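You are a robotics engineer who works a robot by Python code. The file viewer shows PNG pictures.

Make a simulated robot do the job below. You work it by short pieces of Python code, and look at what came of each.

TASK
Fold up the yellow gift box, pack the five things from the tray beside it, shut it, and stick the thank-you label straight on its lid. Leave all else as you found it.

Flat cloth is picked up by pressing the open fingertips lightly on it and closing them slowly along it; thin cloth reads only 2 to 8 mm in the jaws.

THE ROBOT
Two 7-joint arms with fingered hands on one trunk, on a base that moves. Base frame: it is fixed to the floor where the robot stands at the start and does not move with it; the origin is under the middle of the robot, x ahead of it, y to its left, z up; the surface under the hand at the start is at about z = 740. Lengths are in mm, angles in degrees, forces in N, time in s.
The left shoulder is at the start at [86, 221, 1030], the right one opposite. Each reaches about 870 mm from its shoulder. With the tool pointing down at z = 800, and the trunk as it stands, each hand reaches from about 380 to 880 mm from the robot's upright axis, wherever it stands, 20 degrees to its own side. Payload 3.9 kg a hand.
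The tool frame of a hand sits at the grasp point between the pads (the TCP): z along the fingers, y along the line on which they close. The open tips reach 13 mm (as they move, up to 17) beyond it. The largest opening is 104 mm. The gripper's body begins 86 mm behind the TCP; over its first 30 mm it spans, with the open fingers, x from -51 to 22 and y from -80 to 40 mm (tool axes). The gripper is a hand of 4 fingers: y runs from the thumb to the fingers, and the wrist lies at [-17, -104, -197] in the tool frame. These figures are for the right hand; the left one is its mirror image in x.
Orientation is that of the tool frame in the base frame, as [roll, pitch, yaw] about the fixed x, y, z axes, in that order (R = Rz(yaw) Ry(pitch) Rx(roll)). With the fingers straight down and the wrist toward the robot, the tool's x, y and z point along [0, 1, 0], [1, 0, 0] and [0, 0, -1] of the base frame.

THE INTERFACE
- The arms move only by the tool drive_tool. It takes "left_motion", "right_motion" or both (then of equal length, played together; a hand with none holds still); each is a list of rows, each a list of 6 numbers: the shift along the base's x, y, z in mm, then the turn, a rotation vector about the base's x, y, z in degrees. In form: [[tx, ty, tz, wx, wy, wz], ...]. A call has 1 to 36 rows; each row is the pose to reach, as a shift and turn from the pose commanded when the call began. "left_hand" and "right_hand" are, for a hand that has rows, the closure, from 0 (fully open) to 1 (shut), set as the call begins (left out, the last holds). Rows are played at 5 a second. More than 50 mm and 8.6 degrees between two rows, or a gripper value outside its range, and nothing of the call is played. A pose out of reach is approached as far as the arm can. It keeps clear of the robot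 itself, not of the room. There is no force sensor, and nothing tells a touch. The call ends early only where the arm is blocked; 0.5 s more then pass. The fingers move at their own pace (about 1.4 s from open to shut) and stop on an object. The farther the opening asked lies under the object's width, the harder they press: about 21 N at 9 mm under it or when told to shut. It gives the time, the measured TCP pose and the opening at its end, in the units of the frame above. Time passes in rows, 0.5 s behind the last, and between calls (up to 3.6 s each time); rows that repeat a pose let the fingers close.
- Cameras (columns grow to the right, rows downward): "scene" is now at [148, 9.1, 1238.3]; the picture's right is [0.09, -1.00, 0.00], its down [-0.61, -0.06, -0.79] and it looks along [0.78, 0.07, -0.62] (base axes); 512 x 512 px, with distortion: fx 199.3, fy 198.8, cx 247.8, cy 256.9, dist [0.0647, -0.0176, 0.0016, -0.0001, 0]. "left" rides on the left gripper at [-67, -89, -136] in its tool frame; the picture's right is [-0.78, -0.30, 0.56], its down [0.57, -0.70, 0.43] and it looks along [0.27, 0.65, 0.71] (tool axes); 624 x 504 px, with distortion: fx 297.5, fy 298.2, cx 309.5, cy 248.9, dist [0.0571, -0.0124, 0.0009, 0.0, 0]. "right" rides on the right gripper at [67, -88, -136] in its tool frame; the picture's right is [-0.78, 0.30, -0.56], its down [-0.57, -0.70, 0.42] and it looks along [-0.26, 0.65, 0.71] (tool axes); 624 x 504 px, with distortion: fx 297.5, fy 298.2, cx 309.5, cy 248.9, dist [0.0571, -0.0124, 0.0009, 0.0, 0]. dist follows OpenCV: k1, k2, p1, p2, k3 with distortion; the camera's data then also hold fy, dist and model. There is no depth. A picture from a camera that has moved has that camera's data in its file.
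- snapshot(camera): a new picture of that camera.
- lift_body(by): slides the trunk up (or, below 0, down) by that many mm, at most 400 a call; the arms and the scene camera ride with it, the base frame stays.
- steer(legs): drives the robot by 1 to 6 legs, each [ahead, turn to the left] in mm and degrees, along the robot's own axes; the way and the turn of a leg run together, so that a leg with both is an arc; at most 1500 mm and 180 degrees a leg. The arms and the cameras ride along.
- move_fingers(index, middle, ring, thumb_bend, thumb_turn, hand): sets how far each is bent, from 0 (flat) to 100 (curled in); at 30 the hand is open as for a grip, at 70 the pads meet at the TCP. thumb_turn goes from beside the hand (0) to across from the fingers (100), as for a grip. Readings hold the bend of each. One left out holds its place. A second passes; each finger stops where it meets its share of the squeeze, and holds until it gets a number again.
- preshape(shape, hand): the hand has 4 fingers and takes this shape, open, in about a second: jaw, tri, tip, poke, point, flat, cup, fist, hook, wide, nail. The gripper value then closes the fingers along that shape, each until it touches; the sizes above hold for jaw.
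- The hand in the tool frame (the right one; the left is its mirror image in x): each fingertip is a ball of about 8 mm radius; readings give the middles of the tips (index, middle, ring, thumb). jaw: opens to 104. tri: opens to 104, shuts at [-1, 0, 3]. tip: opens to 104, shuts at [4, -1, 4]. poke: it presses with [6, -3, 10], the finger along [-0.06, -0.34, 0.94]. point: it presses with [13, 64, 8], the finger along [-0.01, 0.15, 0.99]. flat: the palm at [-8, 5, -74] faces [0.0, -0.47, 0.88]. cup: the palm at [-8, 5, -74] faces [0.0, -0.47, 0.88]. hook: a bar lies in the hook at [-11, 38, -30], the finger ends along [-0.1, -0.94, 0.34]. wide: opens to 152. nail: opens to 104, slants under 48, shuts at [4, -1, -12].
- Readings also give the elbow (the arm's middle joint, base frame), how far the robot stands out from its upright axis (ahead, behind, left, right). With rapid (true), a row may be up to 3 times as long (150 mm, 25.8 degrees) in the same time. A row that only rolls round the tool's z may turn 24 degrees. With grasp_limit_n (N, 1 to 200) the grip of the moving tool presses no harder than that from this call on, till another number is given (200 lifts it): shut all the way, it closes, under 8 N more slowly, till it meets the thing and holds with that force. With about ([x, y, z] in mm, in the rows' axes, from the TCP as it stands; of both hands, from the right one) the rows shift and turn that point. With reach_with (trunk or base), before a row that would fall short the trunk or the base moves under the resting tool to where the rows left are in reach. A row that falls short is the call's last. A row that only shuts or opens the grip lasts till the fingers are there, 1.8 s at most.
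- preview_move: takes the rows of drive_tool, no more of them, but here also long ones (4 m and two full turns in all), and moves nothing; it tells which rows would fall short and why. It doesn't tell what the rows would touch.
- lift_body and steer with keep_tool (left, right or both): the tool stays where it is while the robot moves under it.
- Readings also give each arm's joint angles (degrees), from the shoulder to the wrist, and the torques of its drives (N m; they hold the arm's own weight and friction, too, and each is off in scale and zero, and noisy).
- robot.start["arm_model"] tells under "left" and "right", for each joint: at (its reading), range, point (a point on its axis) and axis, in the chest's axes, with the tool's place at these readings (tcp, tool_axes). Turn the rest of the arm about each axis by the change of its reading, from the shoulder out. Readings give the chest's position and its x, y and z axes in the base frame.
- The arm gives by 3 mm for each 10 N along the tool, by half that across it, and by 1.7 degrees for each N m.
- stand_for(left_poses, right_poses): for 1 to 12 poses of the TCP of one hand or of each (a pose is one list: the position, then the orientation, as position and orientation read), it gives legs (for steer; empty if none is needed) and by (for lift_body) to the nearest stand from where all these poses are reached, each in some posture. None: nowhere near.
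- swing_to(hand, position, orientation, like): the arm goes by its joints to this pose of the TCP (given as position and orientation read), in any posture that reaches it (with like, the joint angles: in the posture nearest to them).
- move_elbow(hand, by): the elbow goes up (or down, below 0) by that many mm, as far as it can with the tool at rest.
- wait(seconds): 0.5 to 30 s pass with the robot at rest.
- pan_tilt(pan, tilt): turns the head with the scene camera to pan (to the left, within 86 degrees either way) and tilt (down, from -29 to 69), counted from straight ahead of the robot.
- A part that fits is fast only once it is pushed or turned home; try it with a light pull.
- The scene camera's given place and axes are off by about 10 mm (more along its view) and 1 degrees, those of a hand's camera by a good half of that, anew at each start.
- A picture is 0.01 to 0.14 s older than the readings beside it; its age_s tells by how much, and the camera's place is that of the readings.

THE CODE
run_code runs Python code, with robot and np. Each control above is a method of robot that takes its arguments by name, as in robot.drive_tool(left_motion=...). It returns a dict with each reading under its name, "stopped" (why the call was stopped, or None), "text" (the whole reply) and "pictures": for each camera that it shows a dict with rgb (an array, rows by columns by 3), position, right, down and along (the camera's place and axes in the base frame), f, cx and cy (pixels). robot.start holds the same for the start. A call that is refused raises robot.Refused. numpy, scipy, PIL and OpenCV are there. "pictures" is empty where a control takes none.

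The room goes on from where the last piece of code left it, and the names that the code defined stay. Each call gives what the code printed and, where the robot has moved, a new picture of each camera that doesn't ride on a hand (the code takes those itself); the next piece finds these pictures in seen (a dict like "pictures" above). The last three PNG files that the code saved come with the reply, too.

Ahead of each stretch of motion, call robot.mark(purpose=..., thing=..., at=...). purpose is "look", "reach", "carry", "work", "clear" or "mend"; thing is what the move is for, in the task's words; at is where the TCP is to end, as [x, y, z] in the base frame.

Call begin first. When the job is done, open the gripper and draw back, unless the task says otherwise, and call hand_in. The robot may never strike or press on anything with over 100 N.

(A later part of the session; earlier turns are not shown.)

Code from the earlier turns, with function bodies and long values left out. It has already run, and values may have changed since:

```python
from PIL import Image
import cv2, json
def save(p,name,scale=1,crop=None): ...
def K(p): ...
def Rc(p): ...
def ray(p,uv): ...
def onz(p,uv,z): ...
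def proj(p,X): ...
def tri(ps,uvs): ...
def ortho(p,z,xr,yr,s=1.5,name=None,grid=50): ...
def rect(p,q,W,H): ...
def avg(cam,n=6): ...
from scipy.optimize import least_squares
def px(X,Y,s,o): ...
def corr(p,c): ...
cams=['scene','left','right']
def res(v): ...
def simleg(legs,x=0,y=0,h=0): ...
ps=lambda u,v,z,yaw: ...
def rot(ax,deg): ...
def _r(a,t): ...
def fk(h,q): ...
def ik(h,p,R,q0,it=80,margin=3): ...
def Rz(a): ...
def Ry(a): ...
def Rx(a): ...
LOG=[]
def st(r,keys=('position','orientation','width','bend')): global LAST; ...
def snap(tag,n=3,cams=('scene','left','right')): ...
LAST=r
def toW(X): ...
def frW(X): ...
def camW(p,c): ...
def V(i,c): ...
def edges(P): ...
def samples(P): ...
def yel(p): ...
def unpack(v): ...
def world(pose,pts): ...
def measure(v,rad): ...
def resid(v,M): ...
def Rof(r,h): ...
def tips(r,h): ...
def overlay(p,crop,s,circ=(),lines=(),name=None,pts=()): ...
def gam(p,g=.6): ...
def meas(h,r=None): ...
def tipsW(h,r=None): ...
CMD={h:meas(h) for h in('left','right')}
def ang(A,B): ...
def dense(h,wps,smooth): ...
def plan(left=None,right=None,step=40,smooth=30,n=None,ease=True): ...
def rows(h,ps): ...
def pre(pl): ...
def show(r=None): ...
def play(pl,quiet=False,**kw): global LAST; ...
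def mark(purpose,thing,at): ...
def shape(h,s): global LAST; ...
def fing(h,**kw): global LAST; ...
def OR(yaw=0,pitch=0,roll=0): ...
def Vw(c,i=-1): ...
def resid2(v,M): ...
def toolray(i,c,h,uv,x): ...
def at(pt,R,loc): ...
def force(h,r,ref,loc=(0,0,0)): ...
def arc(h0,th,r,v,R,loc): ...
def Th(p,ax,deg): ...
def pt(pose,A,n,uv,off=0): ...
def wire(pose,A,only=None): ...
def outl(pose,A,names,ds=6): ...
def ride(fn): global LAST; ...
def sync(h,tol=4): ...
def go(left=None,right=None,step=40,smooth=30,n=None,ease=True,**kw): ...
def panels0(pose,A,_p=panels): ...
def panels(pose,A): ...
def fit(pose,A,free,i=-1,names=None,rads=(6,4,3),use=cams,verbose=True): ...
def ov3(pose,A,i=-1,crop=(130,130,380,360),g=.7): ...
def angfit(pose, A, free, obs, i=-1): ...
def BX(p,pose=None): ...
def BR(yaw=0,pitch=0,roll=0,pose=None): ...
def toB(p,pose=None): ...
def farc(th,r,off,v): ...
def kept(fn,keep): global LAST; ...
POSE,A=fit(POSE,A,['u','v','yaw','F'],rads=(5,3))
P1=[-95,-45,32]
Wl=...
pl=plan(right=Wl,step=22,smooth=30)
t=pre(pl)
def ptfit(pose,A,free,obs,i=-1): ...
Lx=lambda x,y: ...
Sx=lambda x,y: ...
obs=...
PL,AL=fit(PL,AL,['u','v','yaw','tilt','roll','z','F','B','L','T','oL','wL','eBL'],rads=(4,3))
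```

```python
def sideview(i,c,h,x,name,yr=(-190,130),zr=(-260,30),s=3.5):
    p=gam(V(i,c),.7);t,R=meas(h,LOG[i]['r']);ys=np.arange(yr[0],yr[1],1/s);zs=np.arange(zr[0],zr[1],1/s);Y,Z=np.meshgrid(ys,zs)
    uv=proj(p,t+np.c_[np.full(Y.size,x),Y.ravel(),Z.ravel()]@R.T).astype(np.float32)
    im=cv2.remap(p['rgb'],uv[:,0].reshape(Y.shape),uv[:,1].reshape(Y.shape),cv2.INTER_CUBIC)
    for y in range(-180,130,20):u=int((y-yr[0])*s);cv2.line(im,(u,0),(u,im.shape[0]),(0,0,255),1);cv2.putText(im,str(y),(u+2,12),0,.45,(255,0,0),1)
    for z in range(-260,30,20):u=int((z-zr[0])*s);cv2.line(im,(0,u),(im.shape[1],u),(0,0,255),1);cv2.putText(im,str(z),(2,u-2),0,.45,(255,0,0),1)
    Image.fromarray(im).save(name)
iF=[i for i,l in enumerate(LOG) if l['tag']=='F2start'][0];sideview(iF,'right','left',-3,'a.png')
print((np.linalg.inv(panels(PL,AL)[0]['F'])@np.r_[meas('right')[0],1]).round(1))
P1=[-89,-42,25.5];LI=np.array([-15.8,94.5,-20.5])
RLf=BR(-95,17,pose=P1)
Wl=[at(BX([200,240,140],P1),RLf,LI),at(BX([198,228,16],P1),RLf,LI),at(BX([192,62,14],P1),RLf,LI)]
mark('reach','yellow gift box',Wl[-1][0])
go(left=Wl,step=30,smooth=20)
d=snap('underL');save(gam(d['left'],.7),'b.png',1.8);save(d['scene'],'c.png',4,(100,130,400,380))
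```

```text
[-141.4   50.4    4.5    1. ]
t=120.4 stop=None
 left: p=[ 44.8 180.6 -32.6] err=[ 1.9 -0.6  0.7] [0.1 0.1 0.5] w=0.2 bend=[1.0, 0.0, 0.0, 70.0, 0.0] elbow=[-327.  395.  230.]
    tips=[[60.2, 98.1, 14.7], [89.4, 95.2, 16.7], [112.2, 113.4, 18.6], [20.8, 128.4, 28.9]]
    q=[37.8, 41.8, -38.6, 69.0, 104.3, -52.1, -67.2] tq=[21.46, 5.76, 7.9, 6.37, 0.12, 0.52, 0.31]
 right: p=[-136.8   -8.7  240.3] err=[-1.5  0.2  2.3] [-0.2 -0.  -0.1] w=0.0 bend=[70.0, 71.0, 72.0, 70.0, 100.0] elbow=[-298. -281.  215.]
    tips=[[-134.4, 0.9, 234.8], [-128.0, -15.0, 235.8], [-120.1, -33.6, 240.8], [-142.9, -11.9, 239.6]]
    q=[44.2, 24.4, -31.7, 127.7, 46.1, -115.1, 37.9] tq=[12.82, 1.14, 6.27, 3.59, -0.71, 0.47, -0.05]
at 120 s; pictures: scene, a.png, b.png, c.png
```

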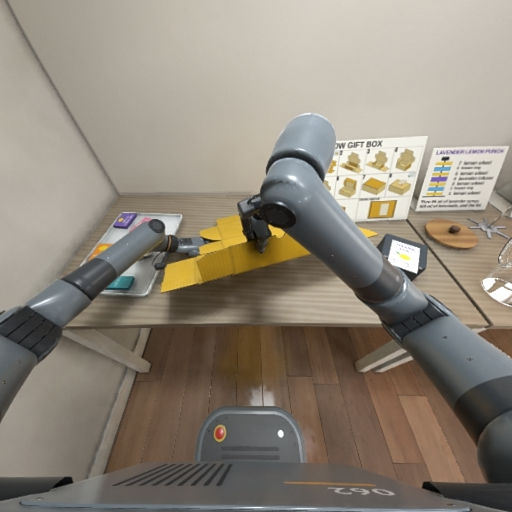

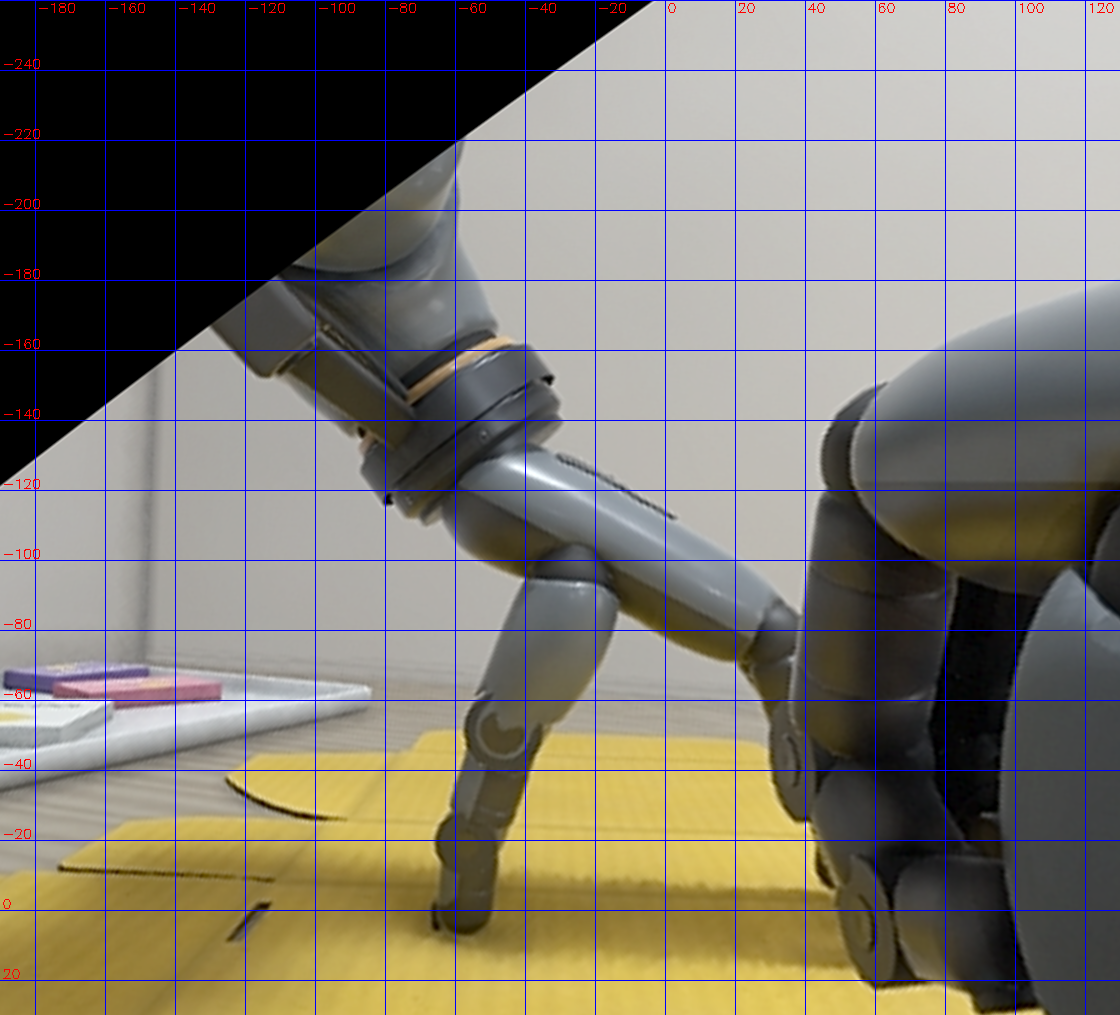

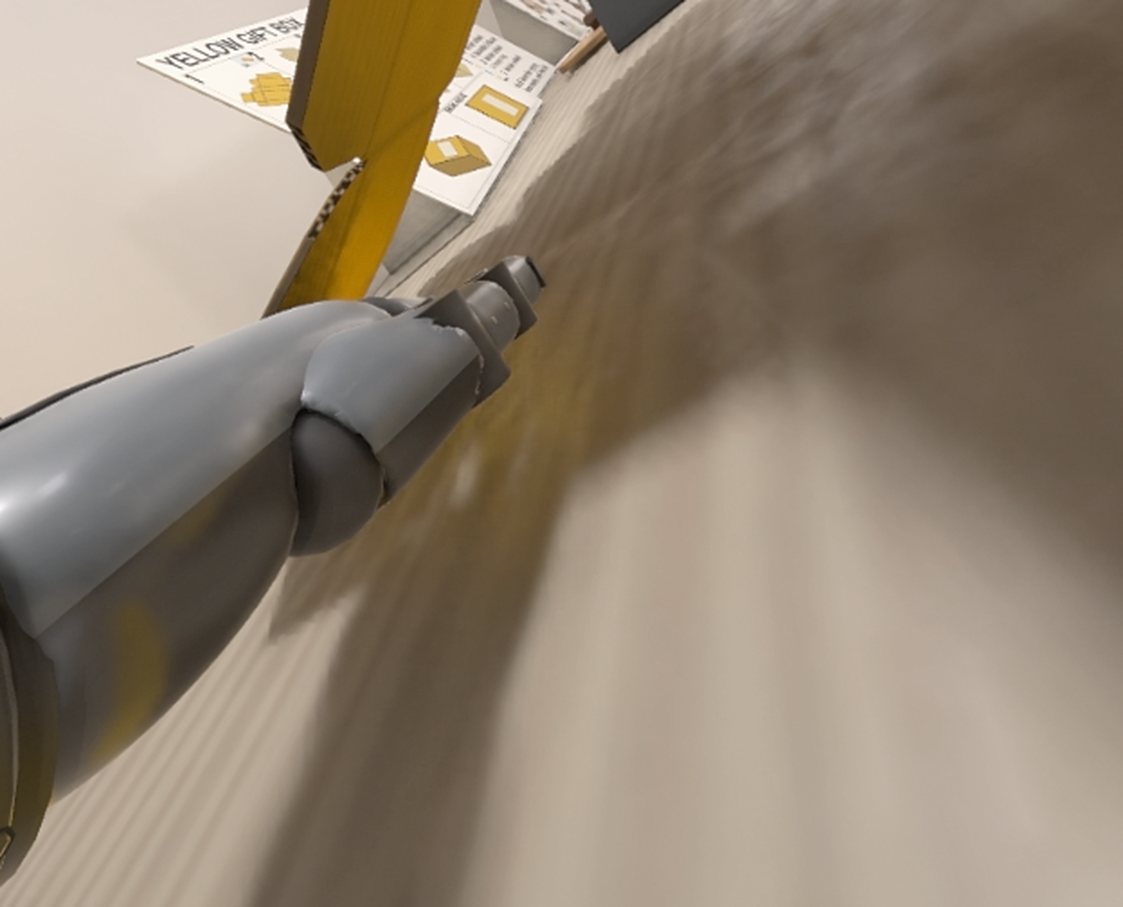

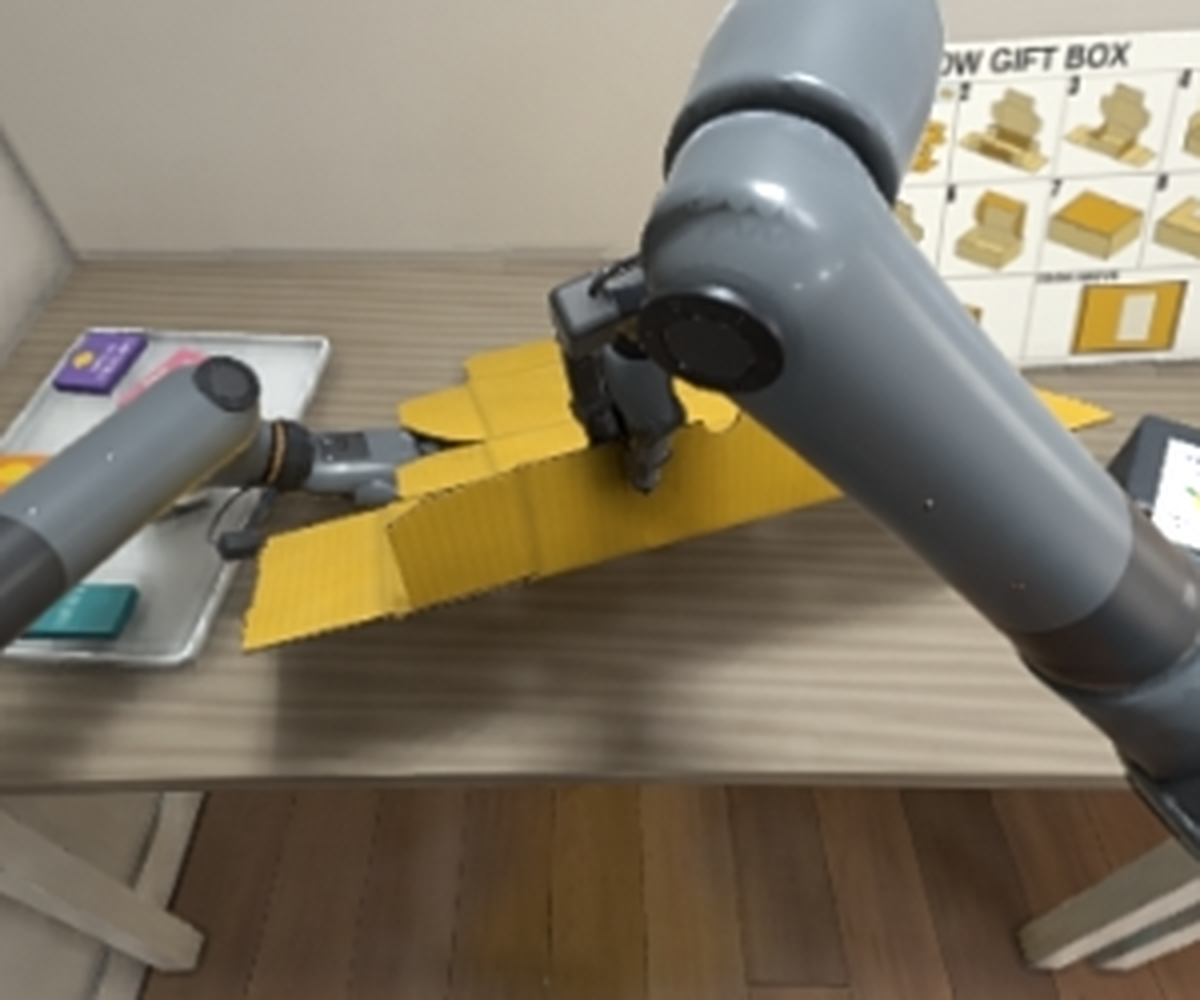

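```python
obs=[('scene','iL',(-73.3,287.6),Sx(245,650)),('scene','iL',(73.3,287.6),Sx(266,539)),('scene','iR',(-73.3,-287.6),Sx(1114,413)),('scene','wL',(282.6,181),Sx(399,405)),('scene','eFL',(-142,192.2),Sx(388,525)),('scene','F',(-160,-11),Sx(738,410)),('scene','L',(314,109.5),Sx(470,385)),
('left','L',(160,109.5),Lx(360,160)),('left','eBL',(142,192.2),Lx(290,122))]
PL2,AL2=ptfit(PL,AL,['u','v','yaw','tilt','roll','z'],obs)
PL2,AL2=fit(PL2,AL2,['u','v','yaw','tilt','roll','z','B','L','oL','wL','eBL'],rads=(5,4,3))
ov3(PL2,AL2,crop=(100,130,400,380))
for n,uv in [('wL',(282.6,181)),('wL',(227,181)),('L',(240,109)),('L',(160,109)),('T',(389,86)),('T',(389,-86))]:
    x=pt(PL2,AL2,n,uv);print(n,uv,x.round())
TT=panels(PL2,AL2)[0];print([(np.linalg.inv(TT['L'])@np.r_[x,1])[:3].round() for x in tipsW('left')]);print((np.linalg.inv(TT['F'])@np.r_[meas('right')[0],1]).round(1))
```

```text
{'u': -61.7, 'v': -43.5, 'yaw': 17.4, 'tilt': -24.9, 'roll': -2.1, 'z': 147.1} [ 0.  -0.1  0.7 -0.2 -0.3 -0.5 -0.4  1.1  0.3  1.6  0.5 -0.4 -1.2 -0.2  4.7 -1.5 -0.7  0.6]
{'u': -63.0, 'v': -42.1, 'yaw': 16.9, 'tilt': -24.3, 'roll': -1.2, 'z': 145.1, 'B': 0.9, 'L': 2.9, 'oL': 0.9, 'wL': 5.8, 'eBL': 5.8} {'scene': 202, 'left': 70, 'right': 181} med 0.19
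wL (282.6, 181) [135. 207.  43.]
wL (227, 181) [ 85. 192.  62.]
L (240, 109) [116. 126.  52.]
L (160, 109) [ 44. 104.  80.]
T (389, 86) [256. 145.  -1.]
T (389, -86) [307. -19.   2.]
[array([195.,  99., -57.]), array([220.,  88., -46.]), array([245.,  98., -34.]), array([163., 140., -53.])]
[-142.5   52.2   -0.5    1. ]
at 120 s; pictures: a.png, b.png, c.png
```

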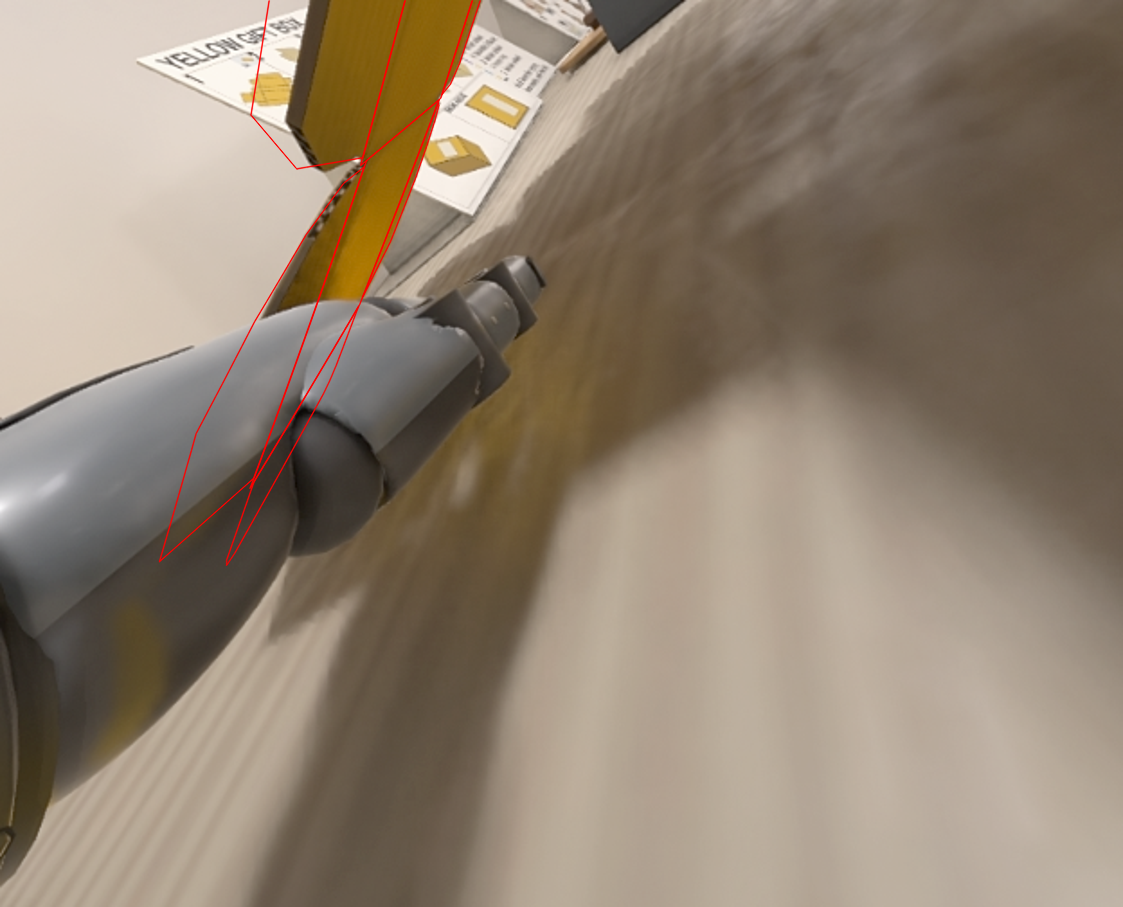

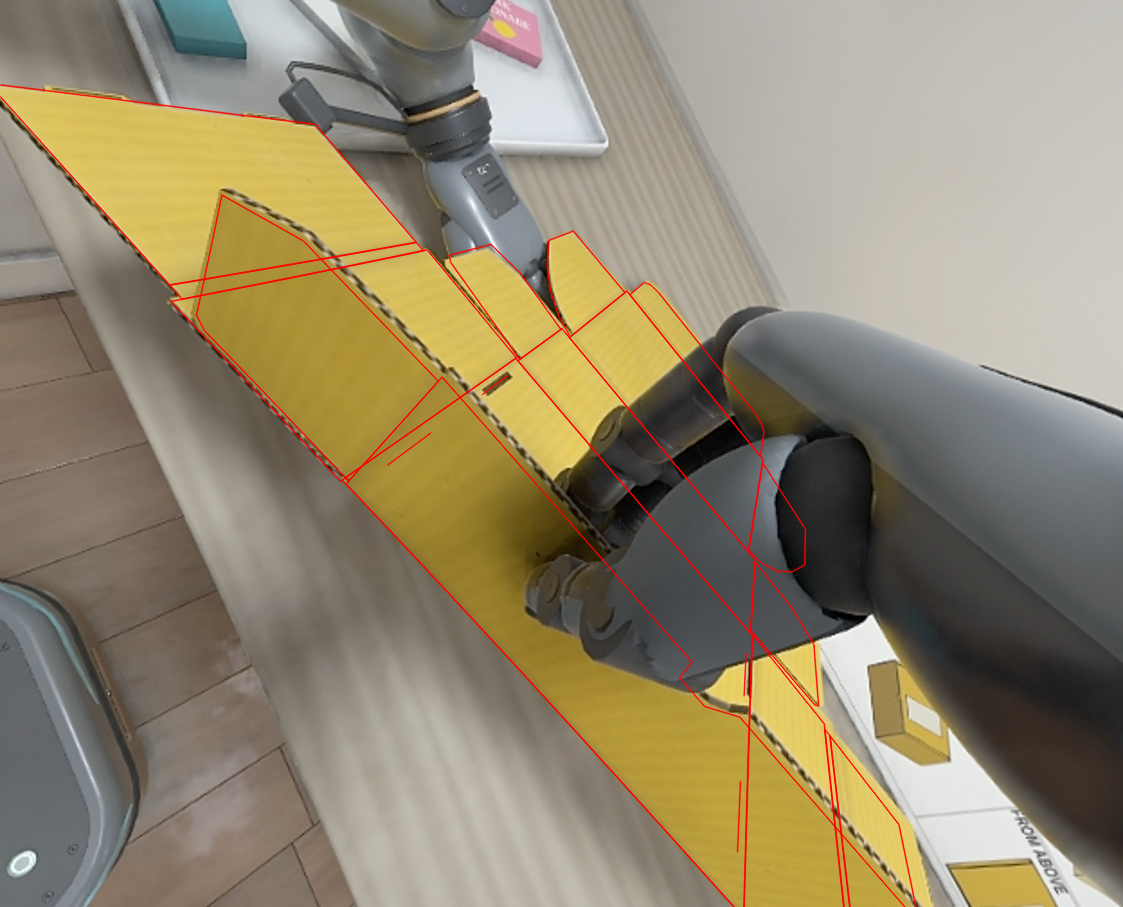

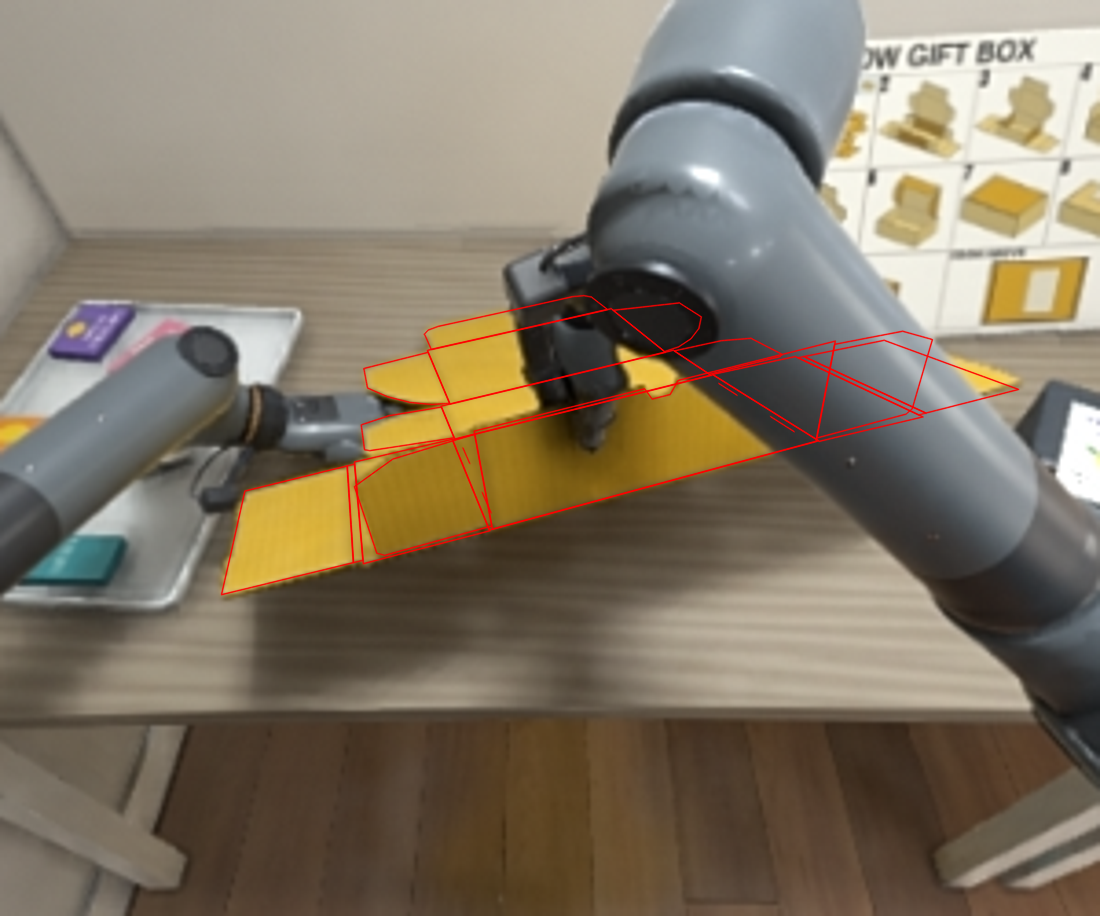

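```python
P2=[-66,-66,24]
p0=CMD['right'][0];pe=BX([-88,52,62],P2)
Wl=[(p0*.5+pe*.5+Rz(22)@[-12,0,0],OR(29,-3)),(pe,OR(27,8))]
mark('carry','yellow gift box',pe)
go(right=Wl,step=20,smooth=30)
d=snap('lowered')
POSE,A=fit(P2+[6,0,8],{'F':84,'B':3,'wL':8},['u','v','yaw','tilt','roll','z'],rads=(12,9,6,4))
ov3(POSE,A,crop=(100,130,400,380))
```

```text
t=123.4 stop=None
 left: p=[ 44.6 180.8 -32.6] err=[ 1.8 -0.3  0.7] [0.1 0.  0.5] w=0.2 bend=[1.0, 0.0, 0.0, 70.0, 0.0] elbow=[-327.  395.  230.]
    tips=[[60.0, 97.4, 13.9], [89.1, 95.4, 16.8], [112.0, 114.3, 17.6], [20.6, 128.6, 28.8]]
    q=[37.7, 41.8, -38.6, 69.1, 104.3, -52.1, -67.2] tq=[21.83, 6.01, 7.76, 6.29, 0.14, 0.41, 0.38]
 right: p=[-168.   -54.5   63.6] err=[-0.5 -0.3  1.6] [-0.5 -0.1  0.4] w=0.0 bend=[70.0, 71.0, 72.0, 70.0, 100.0] elbow=[-493. -388.  158.]
    tips=[[-165.7, -45.7, 60.8], [-158.5, -60.9, 60.8], [-152.5, -80.9, 65.3], [-173.9, -57.4, 60.1]]
    q=[3.6, 42.7, -45.1, 138.0, 6.5, -67.9, 36.4] tq=[6.1, 1.51, 4.75, 6.1, -0.96, 0.36, 0.11]
{'u': -66.4, 'v': -69.4, 'yaw': 19.6, 'tilt': 7.6, 'roll': 1.2, 'z': 15.5} {'scene': 297, 'left': 146, 'right': 147} med 0.52
at 123 s; pictures: scene, a.png, b.png, c.png
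```

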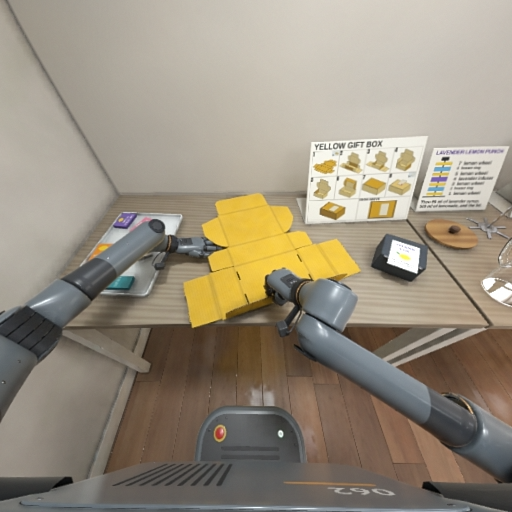

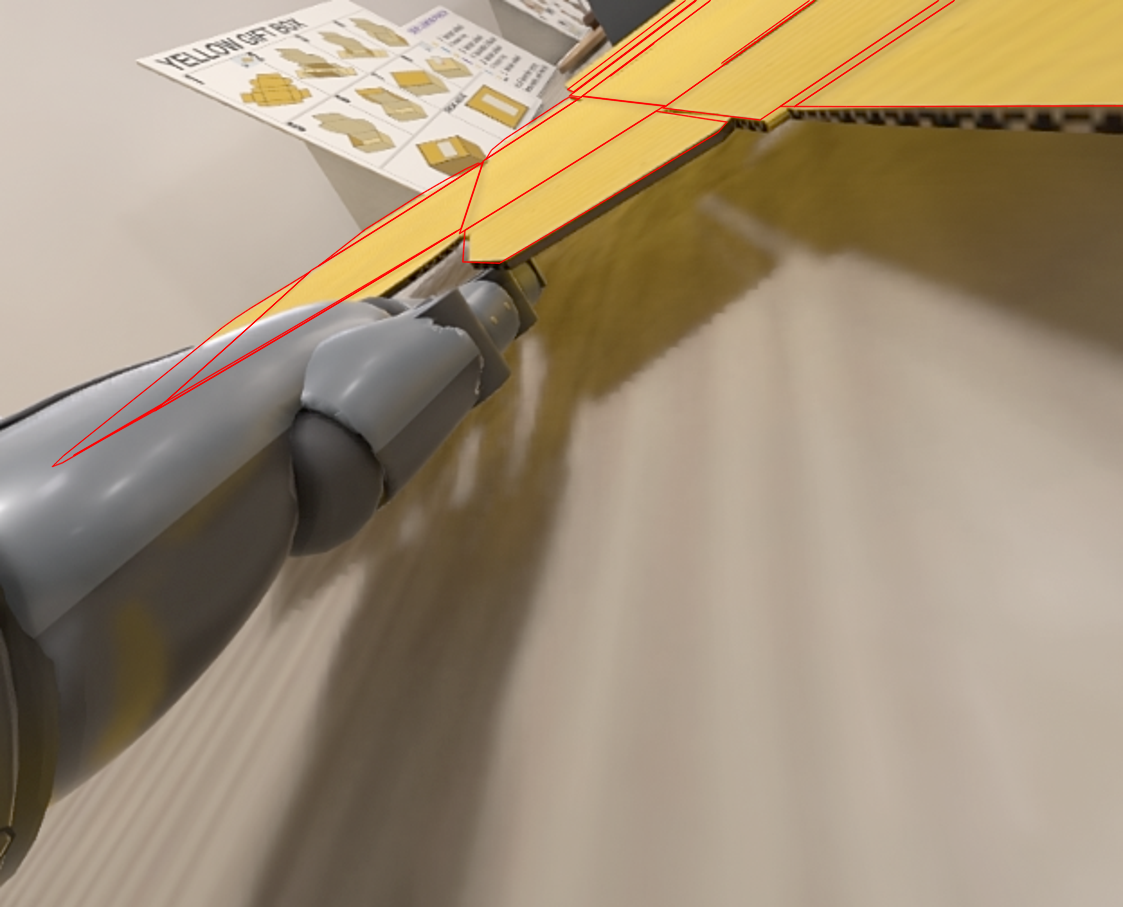

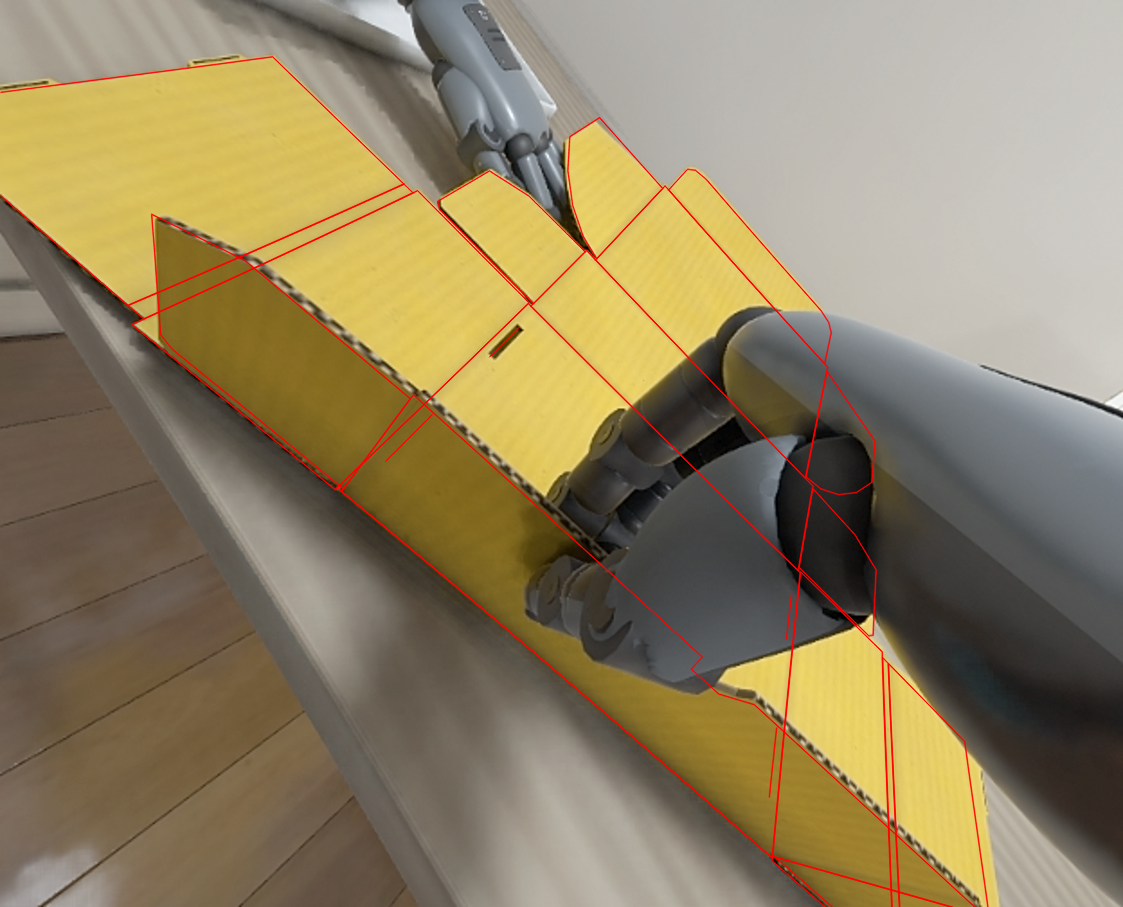

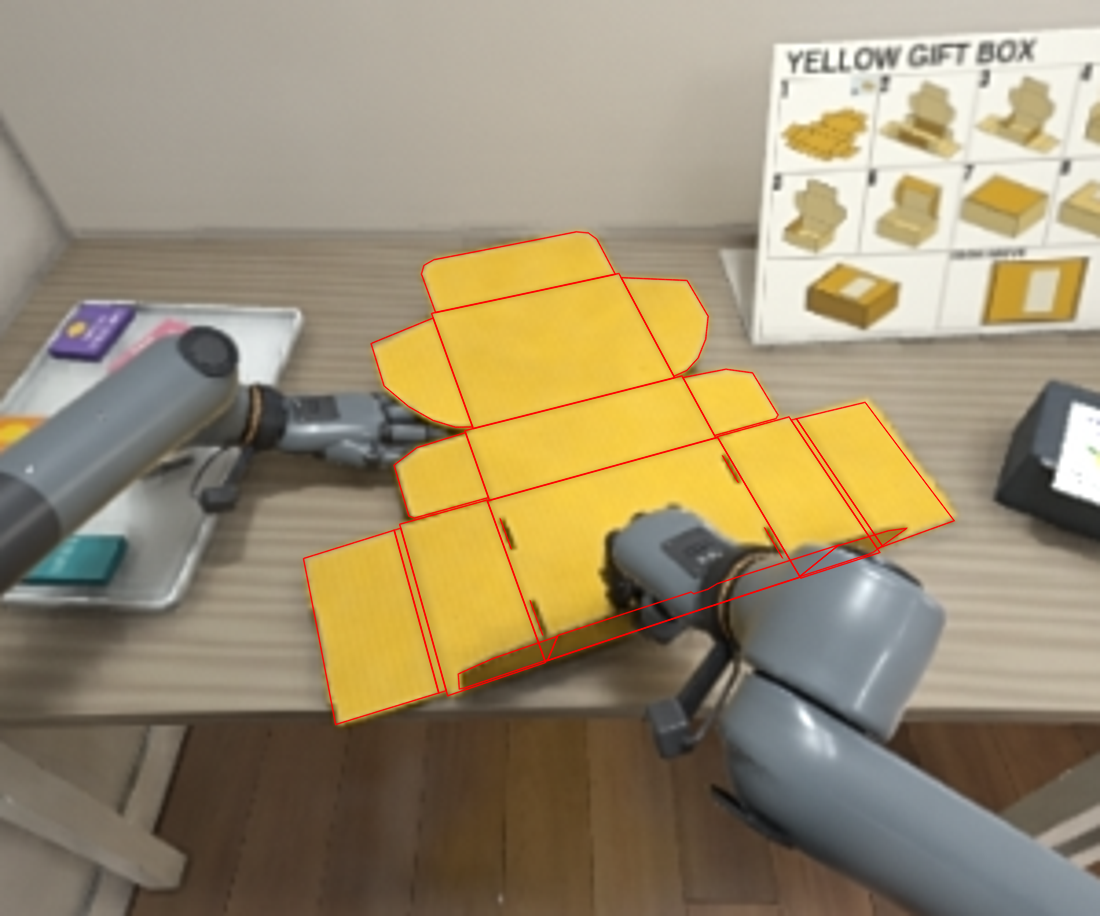

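```python
POSE=[-65.8,-69.2,19.6]
RRh=BR(0,0,3)
mark('work','yellow gift box',BX([-80,52,5]))
go(right=[(pe-[0,0,3],OR(27,8))],n=1,quiet=True)
ref=LAST
play({'right':[CMD['right']]*3},right_hand=0.0,quiet=True)
go(right=[(BX([-84,52,35]),BR(3,3,1)),(BX([-80,52,13]),RRh),(BX([-80,52,5]),RRh)],n=7,smooth=3)
print(force('right',LAST,ref,(-10,60,4)))
d=snap('pressB')
POSE,A=fit(POSE+[0,0,0],{'F':84,'B':15,'wL':15,'eBL':10},['u','v','yaw','B','L','wL','eBL'],rads=(12,9,6,4))
ov3(POSE,A,crop=(100,130,400,380))
```

```text
t=132.3 stop=None
 left: p=[ 43.  181.5 -34.4] err=[ 0.1  0.3 -1.1] [ 0.4 -0.2  0.5] w=0.2 bend=[1.0, 0.0, 0.0, 33.0, 0.0] elbow=[-327.  395.  230.]
    tips=[[57.5, 97.8, 12.3], [87.0, 96.4, 14.5], [110.2, 114.6, 15.7], [17.5, 128.5, 26.2]]
    q=[37.8, 41.7, -38.8, 69.0, 104.0, -52.0, -67.2] tq=[25.34, 5.9, 9.28, 7.24, 0.42, 0.73, 0.48]
 right: p=[-157.8  -46.2   14.9] err=[0.8 0.8 9.9] [ 0.2 -1.5 -0. ] w=96.4 bend=[30.0, 30.0, 30.0, 35.0, 98.0] elbow=[-486. -357.  138.]
    tips=[[-106.6, -15.2, 14.1], [-97.5, -36.7, 13.2], [-89.9, -59.2, 13.6], [-214.2, -66.4, 12.4]]
    q=[5.1, 36.0, -47.1, 128.2, 5.5, -70.5, 41.8] tq=[1.99, 3.47, 1.71, 1.21, 0.54, -0.86, 0.17]
[-0.6 -0.8 11.3]
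{'u': -63.4, 'v': -72.3, 'yaw': 19.4, 'B': 17.3, 'L': 1.9, 'wL': 12.7, 'eBL': 20.5} {'scene': 298, 'left': 148, 'right': 80} med 0.33
at 137 s; pictures: scene, a.png, b.png, c.png
```

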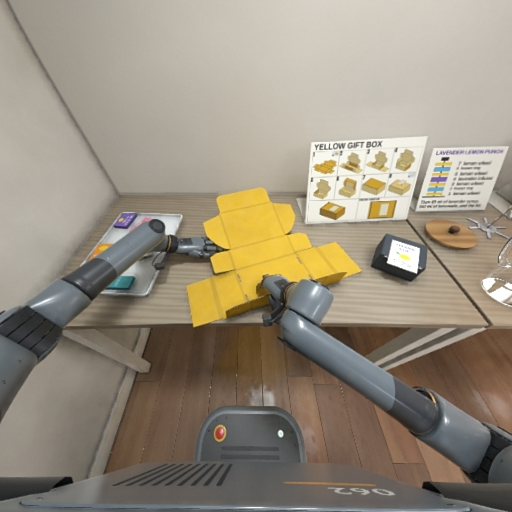

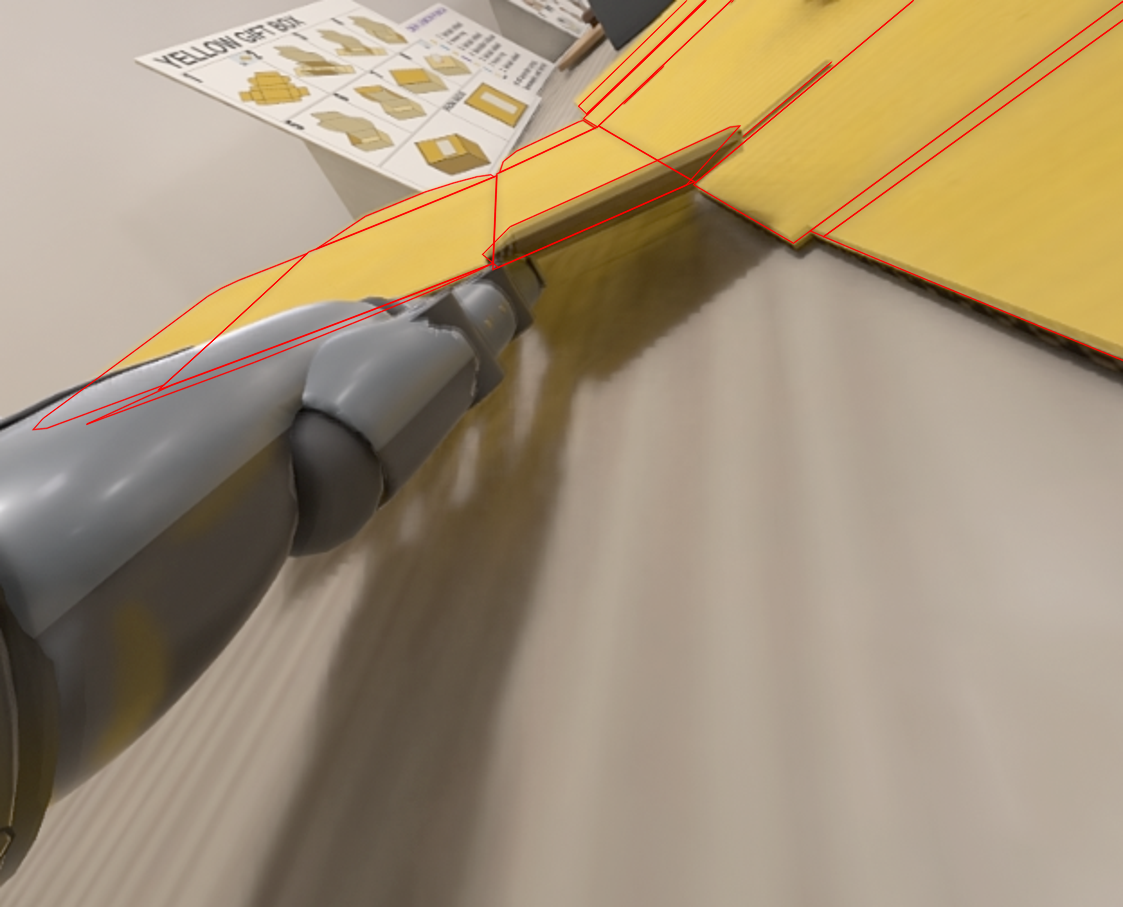

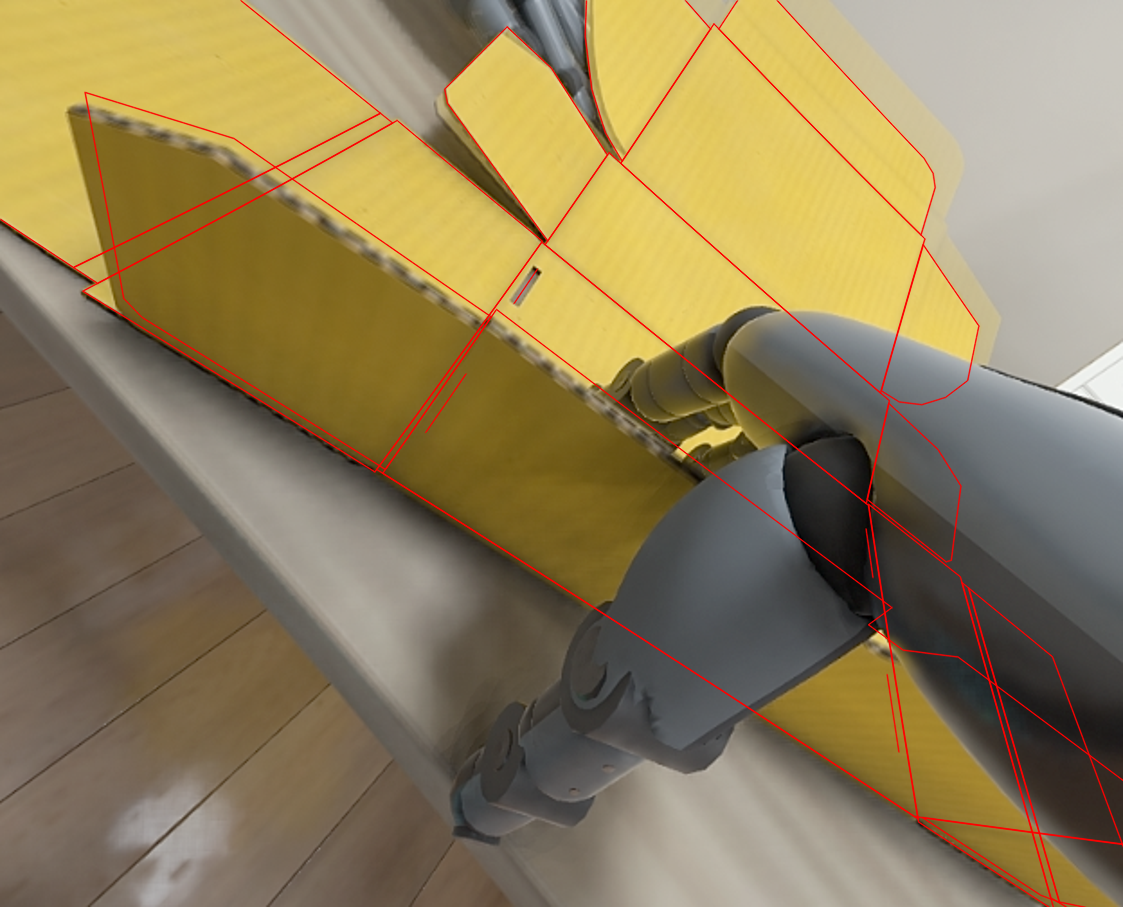

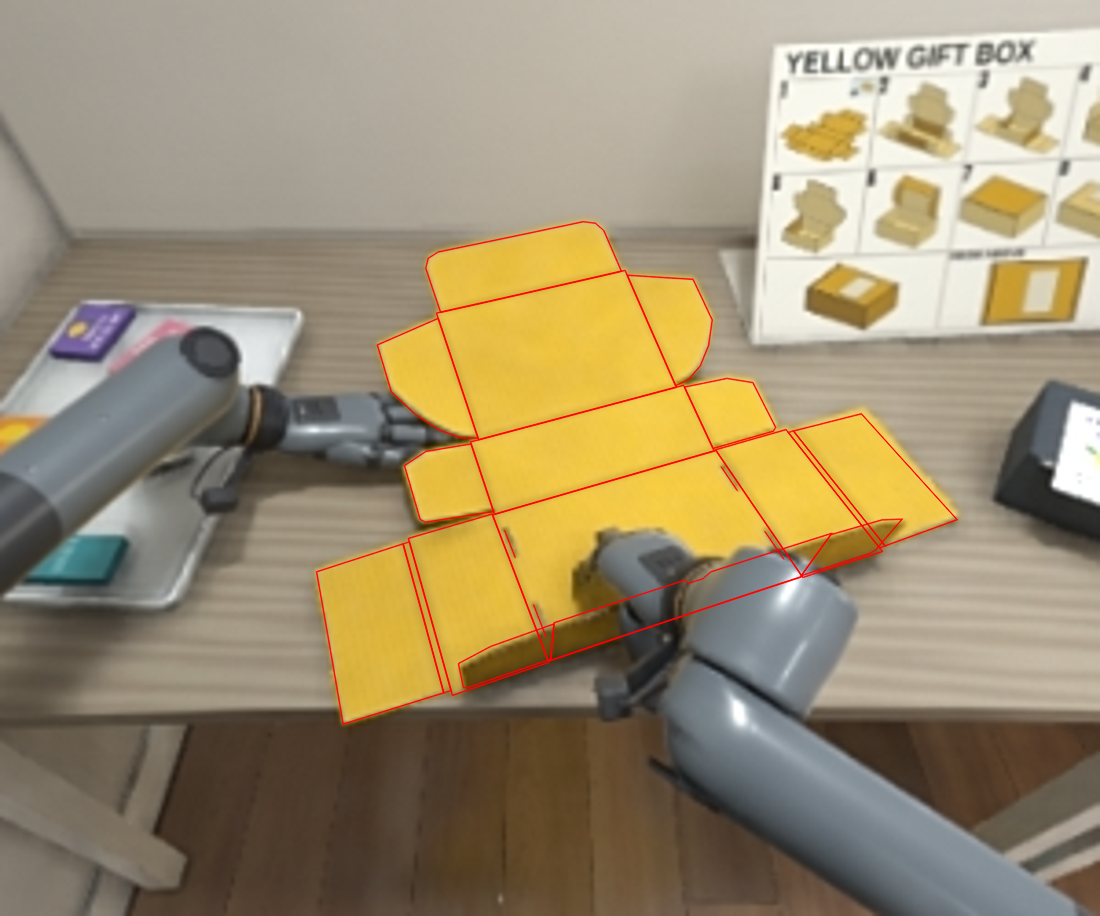

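```python
d=snap('pressB2',2)
POSE,A=fit(POSE,A,['u','v','yaw','tilt','roll','z','B','L','wL','eBL'],rads=(6,4,3))
ov3(POSE,A,crop=(100,130,400,380));print(toB(tipsW('right')).round(1),toB(tipsW('left')).round(1))
```

```text
{'u': -64.0, 'v': -72.9, 'yaw': 19.3, 'tilt': -0.3, 'roll': -0.2, 'z': 1.2, 'B': 17.0, 'L': 5.0, 'wL': 14.1, 'eBL': 18.5} {'scene': 302, 'left': 165, 'right': 158} med 0.21
[[ -21.1   68.5   14.1]
 [ -19.7   45.2   13.2]
 [ -19.9   21.4   13.6]
 [-139.5   55.8   12.4]] [[171.2 120.9  12.3]
 [198.5 109.8  14.5]
 [226.5 119.3  15.7]
 [143.6 163.1  26.2]]
at 142 s; pictures: a.png, b.png, c.png
```

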